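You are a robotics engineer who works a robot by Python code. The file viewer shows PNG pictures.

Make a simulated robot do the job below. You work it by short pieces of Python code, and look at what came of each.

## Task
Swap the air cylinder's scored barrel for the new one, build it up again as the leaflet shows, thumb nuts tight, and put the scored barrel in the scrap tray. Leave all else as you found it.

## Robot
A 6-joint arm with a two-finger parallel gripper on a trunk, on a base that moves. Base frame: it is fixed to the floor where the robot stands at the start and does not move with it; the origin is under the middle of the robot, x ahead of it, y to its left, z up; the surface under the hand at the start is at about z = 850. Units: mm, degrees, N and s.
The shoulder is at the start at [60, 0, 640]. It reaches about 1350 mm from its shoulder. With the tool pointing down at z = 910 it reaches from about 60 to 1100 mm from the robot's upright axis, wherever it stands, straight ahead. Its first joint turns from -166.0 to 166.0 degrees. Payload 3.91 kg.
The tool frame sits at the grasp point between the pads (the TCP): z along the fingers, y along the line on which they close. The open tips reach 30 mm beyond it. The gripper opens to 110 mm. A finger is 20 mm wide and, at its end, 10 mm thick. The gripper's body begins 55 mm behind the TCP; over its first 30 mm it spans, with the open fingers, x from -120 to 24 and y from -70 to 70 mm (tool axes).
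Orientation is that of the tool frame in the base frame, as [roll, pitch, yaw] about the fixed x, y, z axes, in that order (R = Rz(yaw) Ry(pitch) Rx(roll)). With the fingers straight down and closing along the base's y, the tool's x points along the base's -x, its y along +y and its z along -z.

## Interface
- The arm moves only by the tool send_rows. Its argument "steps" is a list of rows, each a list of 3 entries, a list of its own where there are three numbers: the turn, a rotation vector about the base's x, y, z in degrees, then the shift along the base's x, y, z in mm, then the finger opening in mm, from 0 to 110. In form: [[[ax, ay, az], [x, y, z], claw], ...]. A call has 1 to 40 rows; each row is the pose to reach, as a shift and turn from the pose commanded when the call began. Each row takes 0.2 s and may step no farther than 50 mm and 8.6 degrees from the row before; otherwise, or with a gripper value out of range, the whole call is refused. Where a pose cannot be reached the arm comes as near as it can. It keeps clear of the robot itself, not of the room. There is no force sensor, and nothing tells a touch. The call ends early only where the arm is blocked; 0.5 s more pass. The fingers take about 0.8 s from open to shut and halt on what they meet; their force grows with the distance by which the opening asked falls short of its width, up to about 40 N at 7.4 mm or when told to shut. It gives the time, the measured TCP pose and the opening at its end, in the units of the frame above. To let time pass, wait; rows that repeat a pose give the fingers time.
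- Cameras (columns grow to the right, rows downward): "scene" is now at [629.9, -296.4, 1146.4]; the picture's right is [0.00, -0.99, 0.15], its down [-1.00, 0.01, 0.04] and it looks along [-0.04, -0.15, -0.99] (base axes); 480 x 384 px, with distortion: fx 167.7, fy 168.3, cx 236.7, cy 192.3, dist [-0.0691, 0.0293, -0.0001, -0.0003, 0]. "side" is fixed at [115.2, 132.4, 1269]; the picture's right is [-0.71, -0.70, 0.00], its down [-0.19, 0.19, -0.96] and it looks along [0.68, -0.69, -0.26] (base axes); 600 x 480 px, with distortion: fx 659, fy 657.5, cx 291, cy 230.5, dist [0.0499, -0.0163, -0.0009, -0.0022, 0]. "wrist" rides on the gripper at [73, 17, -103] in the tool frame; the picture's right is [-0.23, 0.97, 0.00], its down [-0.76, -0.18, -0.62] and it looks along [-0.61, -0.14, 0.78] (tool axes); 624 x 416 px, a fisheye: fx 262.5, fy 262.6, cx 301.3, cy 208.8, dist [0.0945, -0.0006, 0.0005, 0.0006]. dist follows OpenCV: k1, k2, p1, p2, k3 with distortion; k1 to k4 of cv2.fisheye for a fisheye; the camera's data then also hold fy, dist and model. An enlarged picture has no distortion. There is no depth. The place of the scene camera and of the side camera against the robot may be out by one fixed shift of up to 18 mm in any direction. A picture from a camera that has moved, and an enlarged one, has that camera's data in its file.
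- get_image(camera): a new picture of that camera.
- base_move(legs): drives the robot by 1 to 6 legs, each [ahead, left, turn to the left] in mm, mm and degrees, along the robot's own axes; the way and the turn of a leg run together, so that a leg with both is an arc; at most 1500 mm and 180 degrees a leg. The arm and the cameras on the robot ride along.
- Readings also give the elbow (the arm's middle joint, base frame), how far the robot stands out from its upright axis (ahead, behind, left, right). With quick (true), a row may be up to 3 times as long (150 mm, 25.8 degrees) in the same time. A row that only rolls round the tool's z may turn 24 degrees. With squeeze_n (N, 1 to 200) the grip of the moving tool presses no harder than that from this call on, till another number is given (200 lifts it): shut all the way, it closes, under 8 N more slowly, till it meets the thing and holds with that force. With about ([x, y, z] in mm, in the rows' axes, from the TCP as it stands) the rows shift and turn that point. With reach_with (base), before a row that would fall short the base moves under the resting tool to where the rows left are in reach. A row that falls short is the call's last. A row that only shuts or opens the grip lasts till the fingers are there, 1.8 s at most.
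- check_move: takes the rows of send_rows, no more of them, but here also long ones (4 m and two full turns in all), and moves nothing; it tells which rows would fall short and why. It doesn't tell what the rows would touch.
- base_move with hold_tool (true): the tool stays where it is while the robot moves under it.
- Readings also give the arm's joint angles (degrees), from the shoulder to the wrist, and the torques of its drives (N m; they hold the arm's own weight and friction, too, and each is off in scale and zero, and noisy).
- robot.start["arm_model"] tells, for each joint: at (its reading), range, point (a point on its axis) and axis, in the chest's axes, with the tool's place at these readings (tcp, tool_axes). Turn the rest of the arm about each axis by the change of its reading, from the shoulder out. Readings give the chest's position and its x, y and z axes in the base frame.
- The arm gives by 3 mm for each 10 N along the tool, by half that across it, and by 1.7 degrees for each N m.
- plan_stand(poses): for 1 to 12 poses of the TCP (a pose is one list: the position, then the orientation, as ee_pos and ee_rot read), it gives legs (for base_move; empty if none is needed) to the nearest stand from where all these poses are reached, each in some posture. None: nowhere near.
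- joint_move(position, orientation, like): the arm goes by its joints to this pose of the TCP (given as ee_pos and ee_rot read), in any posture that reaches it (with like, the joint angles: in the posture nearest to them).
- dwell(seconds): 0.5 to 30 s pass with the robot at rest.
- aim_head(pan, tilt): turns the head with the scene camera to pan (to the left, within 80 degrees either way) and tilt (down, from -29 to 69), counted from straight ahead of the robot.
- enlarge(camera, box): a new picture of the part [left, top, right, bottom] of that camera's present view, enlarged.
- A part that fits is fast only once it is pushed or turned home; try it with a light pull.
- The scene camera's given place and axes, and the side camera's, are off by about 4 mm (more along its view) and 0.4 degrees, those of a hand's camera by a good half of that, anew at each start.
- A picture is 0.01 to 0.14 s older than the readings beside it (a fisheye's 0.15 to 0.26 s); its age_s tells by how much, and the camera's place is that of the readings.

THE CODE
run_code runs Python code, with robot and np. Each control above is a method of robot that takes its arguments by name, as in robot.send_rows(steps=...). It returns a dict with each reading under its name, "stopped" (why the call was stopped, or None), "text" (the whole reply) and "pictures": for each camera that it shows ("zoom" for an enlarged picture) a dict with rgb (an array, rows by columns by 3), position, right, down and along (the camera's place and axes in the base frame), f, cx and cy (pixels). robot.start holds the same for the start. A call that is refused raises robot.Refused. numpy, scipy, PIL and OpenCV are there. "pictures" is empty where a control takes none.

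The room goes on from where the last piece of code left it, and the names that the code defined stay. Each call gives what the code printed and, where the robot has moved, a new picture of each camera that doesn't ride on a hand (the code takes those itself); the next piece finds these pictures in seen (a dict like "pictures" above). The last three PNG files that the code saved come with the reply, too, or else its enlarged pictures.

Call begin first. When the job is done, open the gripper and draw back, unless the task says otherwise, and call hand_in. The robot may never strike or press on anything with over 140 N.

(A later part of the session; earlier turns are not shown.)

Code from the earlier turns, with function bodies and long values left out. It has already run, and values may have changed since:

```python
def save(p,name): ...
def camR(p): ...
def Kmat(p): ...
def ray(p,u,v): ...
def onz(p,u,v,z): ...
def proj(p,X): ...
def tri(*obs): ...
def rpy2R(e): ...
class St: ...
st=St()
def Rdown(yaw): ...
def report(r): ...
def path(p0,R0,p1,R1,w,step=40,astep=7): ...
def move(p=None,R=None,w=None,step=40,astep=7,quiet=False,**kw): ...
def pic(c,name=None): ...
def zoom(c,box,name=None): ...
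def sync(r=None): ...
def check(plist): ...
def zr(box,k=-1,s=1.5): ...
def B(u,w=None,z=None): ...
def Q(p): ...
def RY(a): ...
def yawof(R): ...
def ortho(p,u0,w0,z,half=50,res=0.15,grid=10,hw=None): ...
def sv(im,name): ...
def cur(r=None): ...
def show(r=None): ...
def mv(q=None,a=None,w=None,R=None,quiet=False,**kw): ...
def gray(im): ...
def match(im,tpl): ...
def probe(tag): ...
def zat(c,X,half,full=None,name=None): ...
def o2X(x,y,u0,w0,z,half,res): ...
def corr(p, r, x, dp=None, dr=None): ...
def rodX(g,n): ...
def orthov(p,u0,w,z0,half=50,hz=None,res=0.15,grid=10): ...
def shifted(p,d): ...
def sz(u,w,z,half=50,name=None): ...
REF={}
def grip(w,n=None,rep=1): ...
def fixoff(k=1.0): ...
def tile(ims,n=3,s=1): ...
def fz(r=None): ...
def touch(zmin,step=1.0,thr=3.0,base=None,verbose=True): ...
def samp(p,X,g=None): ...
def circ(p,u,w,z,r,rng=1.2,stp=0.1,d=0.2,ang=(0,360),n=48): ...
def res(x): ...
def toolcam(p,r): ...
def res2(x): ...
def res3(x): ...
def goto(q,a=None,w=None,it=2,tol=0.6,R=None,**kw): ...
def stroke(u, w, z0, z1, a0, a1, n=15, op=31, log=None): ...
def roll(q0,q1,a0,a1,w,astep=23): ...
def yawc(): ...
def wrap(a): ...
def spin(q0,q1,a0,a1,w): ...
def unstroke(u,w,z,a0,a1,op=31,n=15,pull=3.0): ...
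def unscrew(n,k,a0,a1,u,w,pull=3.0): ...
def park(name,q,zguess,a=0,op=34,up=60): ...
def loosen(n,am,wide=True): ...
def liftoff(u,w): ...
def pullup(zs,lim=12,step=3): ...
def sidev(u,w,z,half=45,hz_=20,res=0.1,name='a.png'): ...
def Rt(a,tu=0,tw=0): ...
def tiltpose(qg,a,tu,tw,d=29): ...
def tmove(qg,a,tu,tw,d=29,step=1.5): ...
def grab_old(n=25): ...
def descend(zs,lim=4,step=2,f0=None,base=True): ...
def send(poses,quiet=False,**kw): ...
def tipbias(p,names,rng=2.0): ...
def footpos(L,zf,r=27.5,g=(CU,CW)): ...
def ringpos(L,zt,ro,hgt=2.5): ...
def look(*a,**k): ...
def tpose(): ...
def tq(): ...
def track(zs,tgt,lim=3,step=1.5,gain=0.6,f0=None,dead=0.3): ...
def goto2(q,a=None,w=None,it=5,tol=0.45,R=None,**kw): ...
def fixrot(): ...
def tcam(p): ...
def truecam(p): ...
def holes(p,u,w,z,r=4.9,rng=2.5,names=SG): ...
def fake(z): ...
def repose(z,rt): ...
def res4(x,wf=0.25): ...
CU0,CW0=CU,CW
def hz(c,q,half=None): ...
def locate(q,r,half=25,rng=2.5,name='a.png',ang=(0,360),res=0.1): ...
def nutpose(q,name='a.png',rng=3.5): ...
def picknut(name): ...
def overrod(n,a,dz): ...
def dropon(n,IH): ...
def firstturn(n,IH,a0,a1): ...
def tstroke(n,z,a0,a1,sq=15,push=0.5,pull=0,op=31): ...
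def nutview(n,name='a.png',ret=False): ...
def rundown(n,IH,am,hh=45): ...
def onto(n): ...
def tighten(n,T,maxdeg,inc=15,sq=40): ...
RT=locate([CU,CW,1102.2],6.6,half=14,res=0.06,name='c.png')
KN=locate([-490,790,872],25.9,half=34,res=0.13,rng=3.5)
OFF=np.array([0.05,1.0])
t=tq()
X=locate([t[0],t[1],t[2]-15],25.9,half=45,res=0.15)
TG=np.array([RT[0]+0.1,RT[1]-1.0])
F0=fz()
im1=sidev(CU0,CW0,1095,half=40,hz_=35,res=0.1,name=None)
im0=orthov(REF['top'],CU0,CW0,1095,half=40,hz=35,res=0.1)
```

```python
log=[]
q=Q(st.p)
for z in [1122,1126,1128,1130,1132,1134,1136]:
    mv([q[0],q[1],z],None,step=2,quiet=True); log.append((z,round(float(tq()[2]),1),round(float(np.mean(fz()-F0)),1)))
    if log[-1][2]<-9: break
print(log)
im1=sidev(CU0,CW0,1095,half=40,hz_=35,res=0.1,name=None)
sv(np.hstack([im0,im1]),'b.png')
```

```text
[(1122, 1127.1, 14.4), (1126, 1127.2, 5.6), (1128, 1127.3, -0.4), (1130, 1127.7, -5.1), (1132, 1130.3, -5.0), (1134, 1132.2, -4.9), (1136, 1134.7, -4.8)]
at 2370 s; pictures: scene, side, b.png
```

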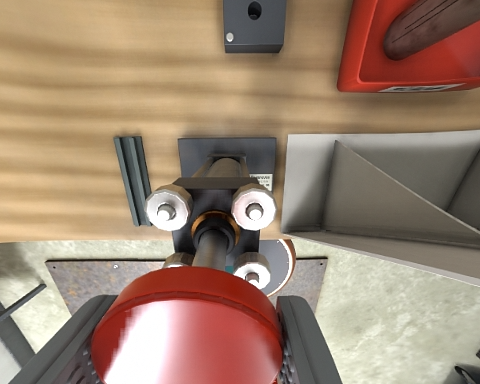

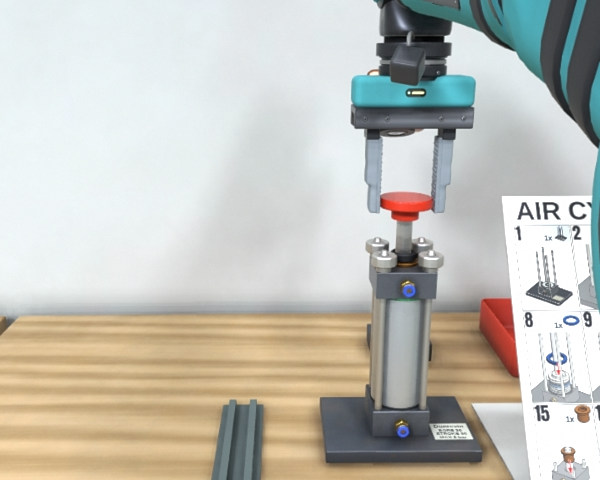

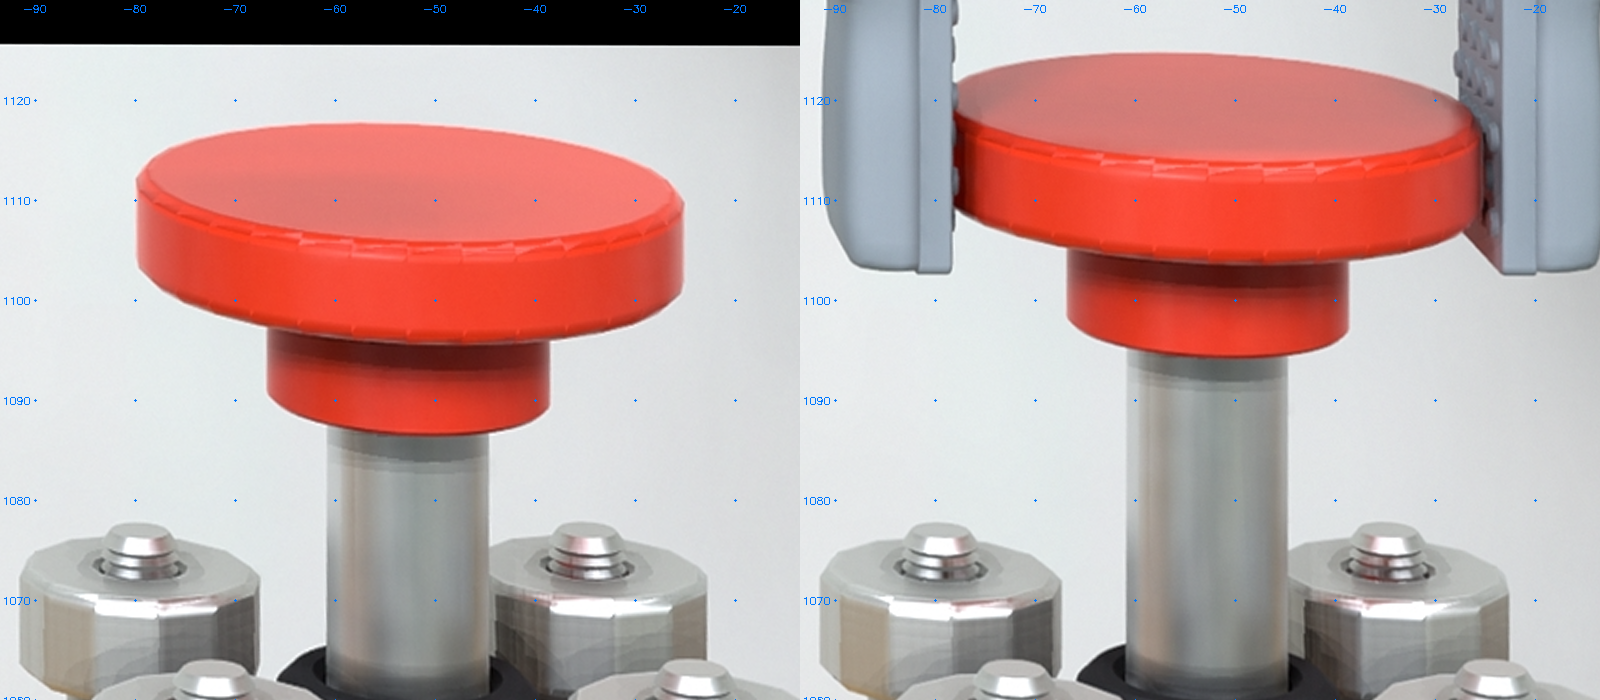

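```python
ok=track([1133,1130,1128,1126,1124,1122,1120],TG,lim=16,f0=F0,gain=0.3)
q=Q(st.p); mv([q[0],q[1],1127],None,step=2,quiet=True); print(tq(), np.mean(fz()-F0))
grip(76,35)
mv([q[0],q[1],1200],None,step=8,quiet=True)
im1=sidev(CU0,CW0,1095,half=40,hz_=35,res=0.1,name=None)
sv(np.hstack([im0,im1]),'b.png')
print({k:(type(v)) for k,v in REF.items()})
```

```text
[(1133.0, 1131.9, -4.4, 0.3, 0.6), (1130.0, 1128.6, -4.7, 0.4, 0.9), (1128.0, 1127.4, -4.9, 0.4, 0.5), (1126.0, 1127.2, 3.1, 0.2, -0.1), (1124.0, 1127.2, 4.8, 0.2, 0.1), (1122.0, 1127.2, 10.1, 0.3, 0.3), (1120.0, 1127.1, 15.9, 0.2, -0.5)]
[ -53.5   623.88 1127.26] -3.11204296937321
q [ -53.32  623.95 1128.6 ] cmd [ -53.3   624.08 1127.  ] yaw -0.0 tilt(u,w) [ 0.2 -0. ] w 75.7
{'top': <class 'dict'>, 'mid': <class 'dict'>, 'bot': <class 'dict'>, 'all': <class 'dict'>, 'nonuts': <class 'dict'>, 'seal': <class 'dict'>, 'old': <class 'dict'>, 'rodtop': <class 'dict'>, 'piston': <class 'dict'>}
at 2380 s; pictures: scene, side, b.png
```

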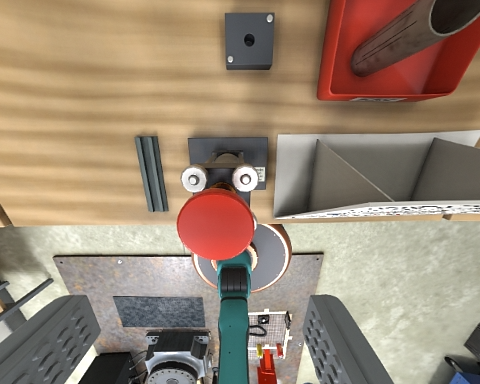

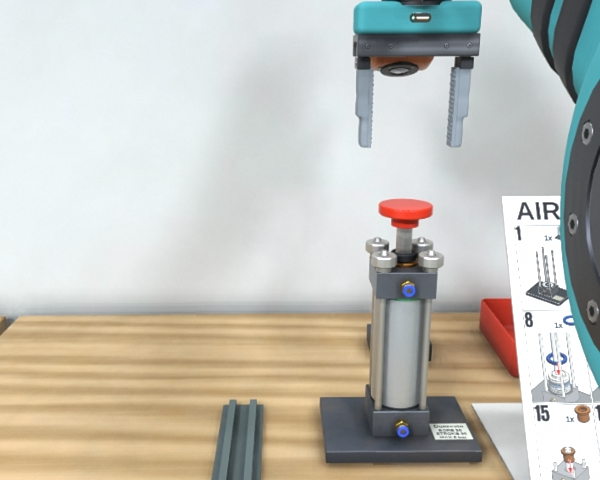

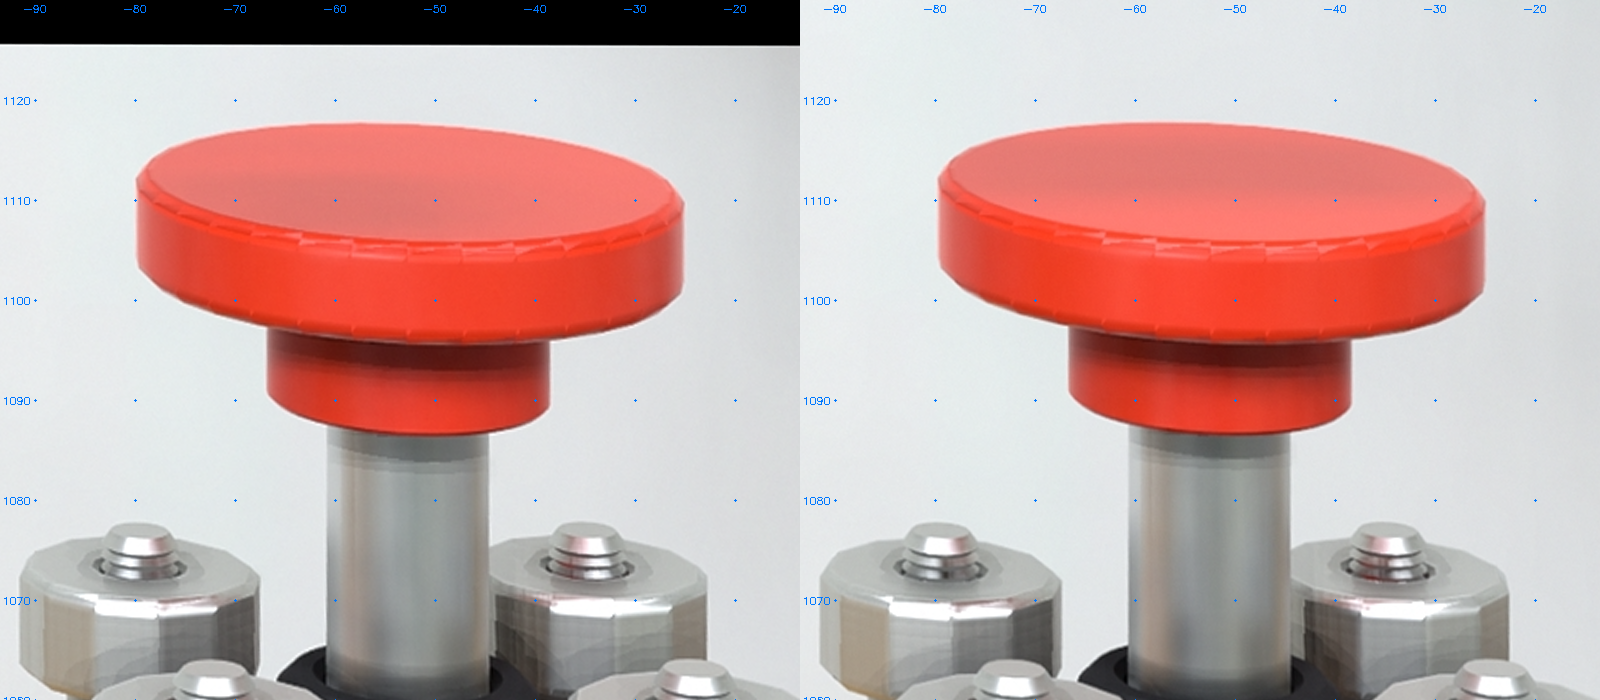

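```python
mv([-200,600,1220],0,100,step=15,quiet=True)
st.last=robot.dwell(seconds=2)
rows=[]
for k,z,hzz in (('top',1062,32),('mid',985,45),('bot',905,42)):
    a=orthov(REF[k],CU0,CW0,z,half=55,hz=hzz,res=0.15,grid=0)
    b=orthov(sz(CU0,CW0,z,62),CU0,CW0,z,half=55,hz=hzz,res=0.15,grid=0)
    rows.append(np.hstack([a,b]))
sv(np.vstack(rows),'a.png')
s0=robot.start['pictures']['side']['rgb']; s1=robot.get_image(camera='side')['pictures']['side']['rgb']
sv(np.hstack([s0,s1]),'b.png')
pic('wrist','c.png')
```

```text
at 2384 s; pictures: scene, side, a.png, b.png, c.png
```

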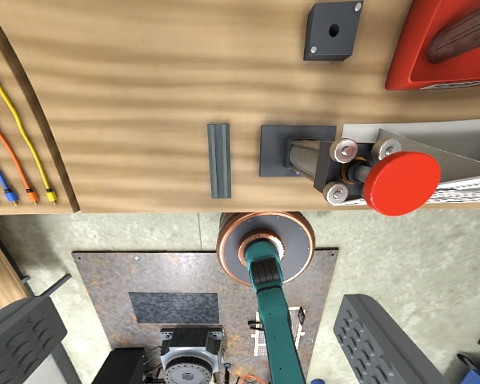

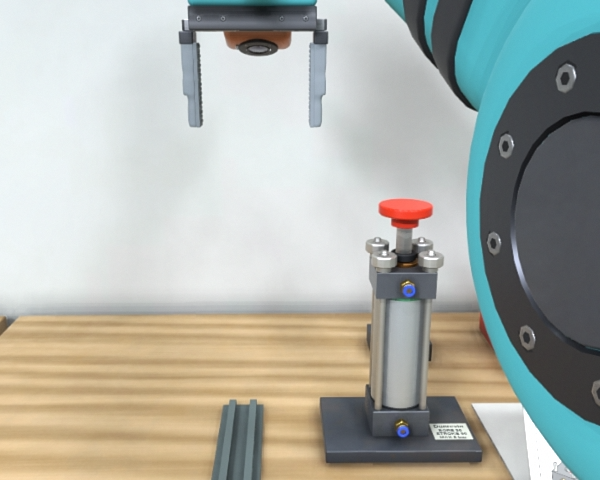

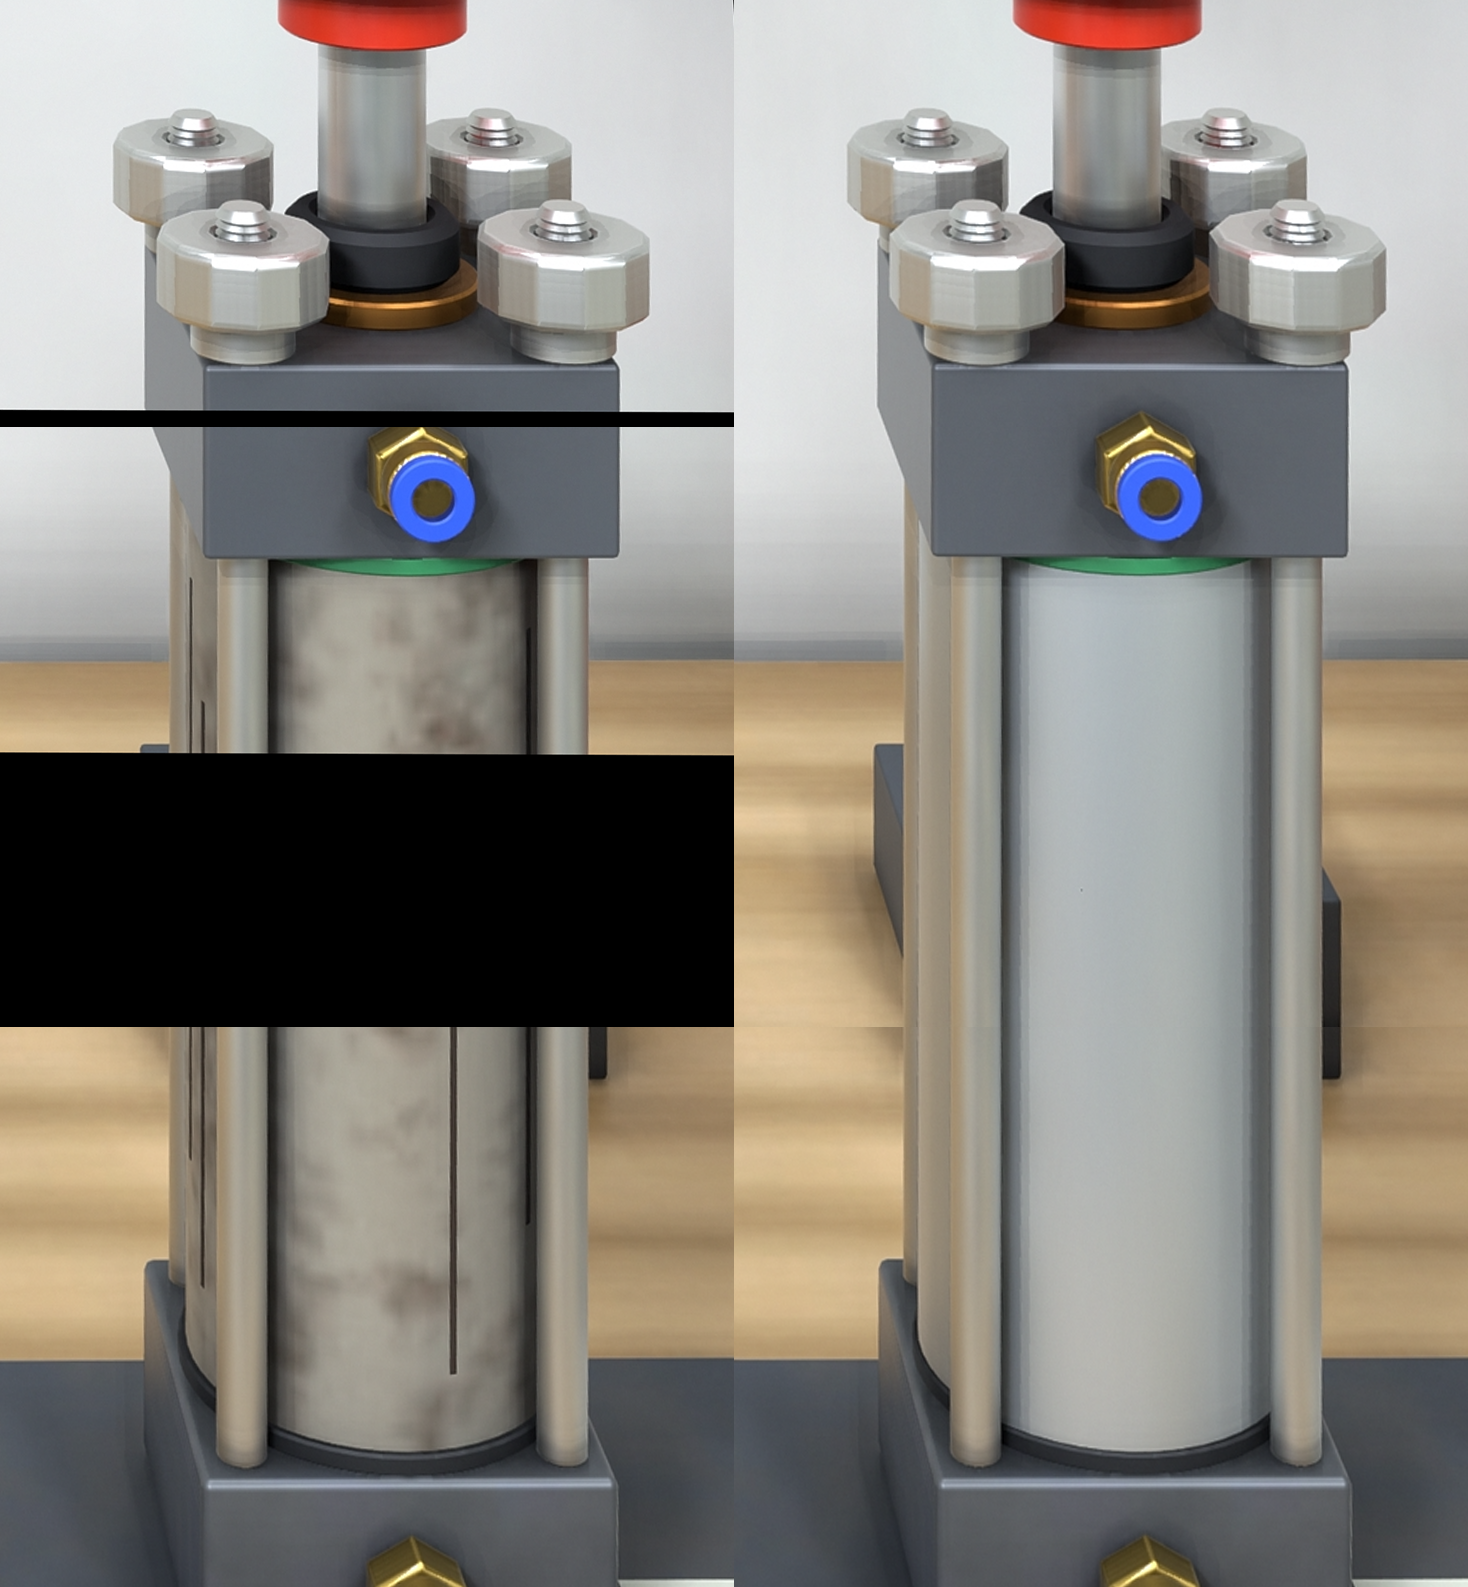

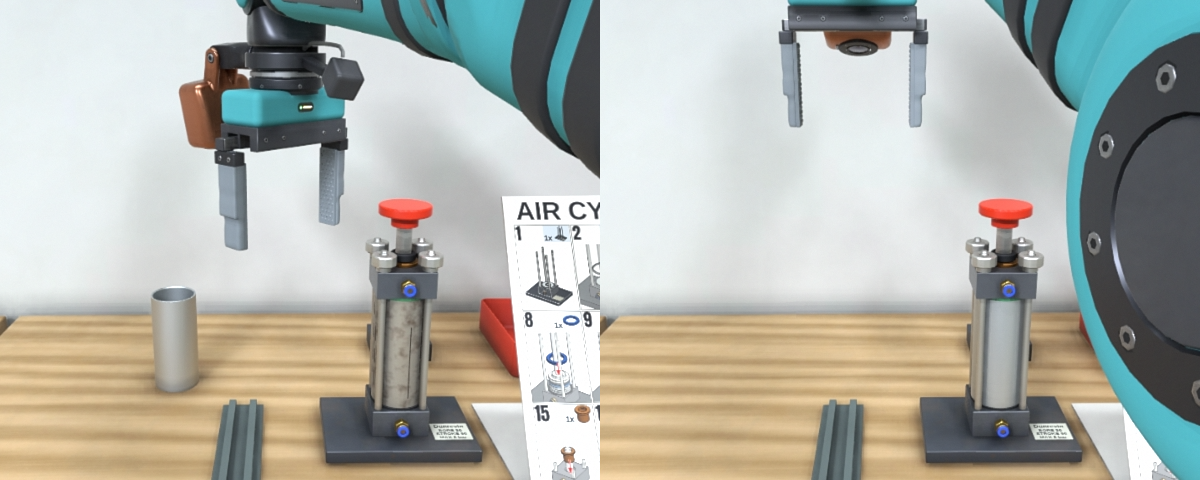

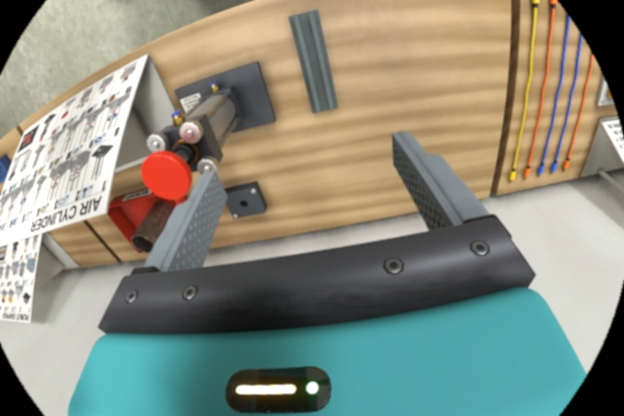

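Request:
hand_in()

```text
Handed in.
```

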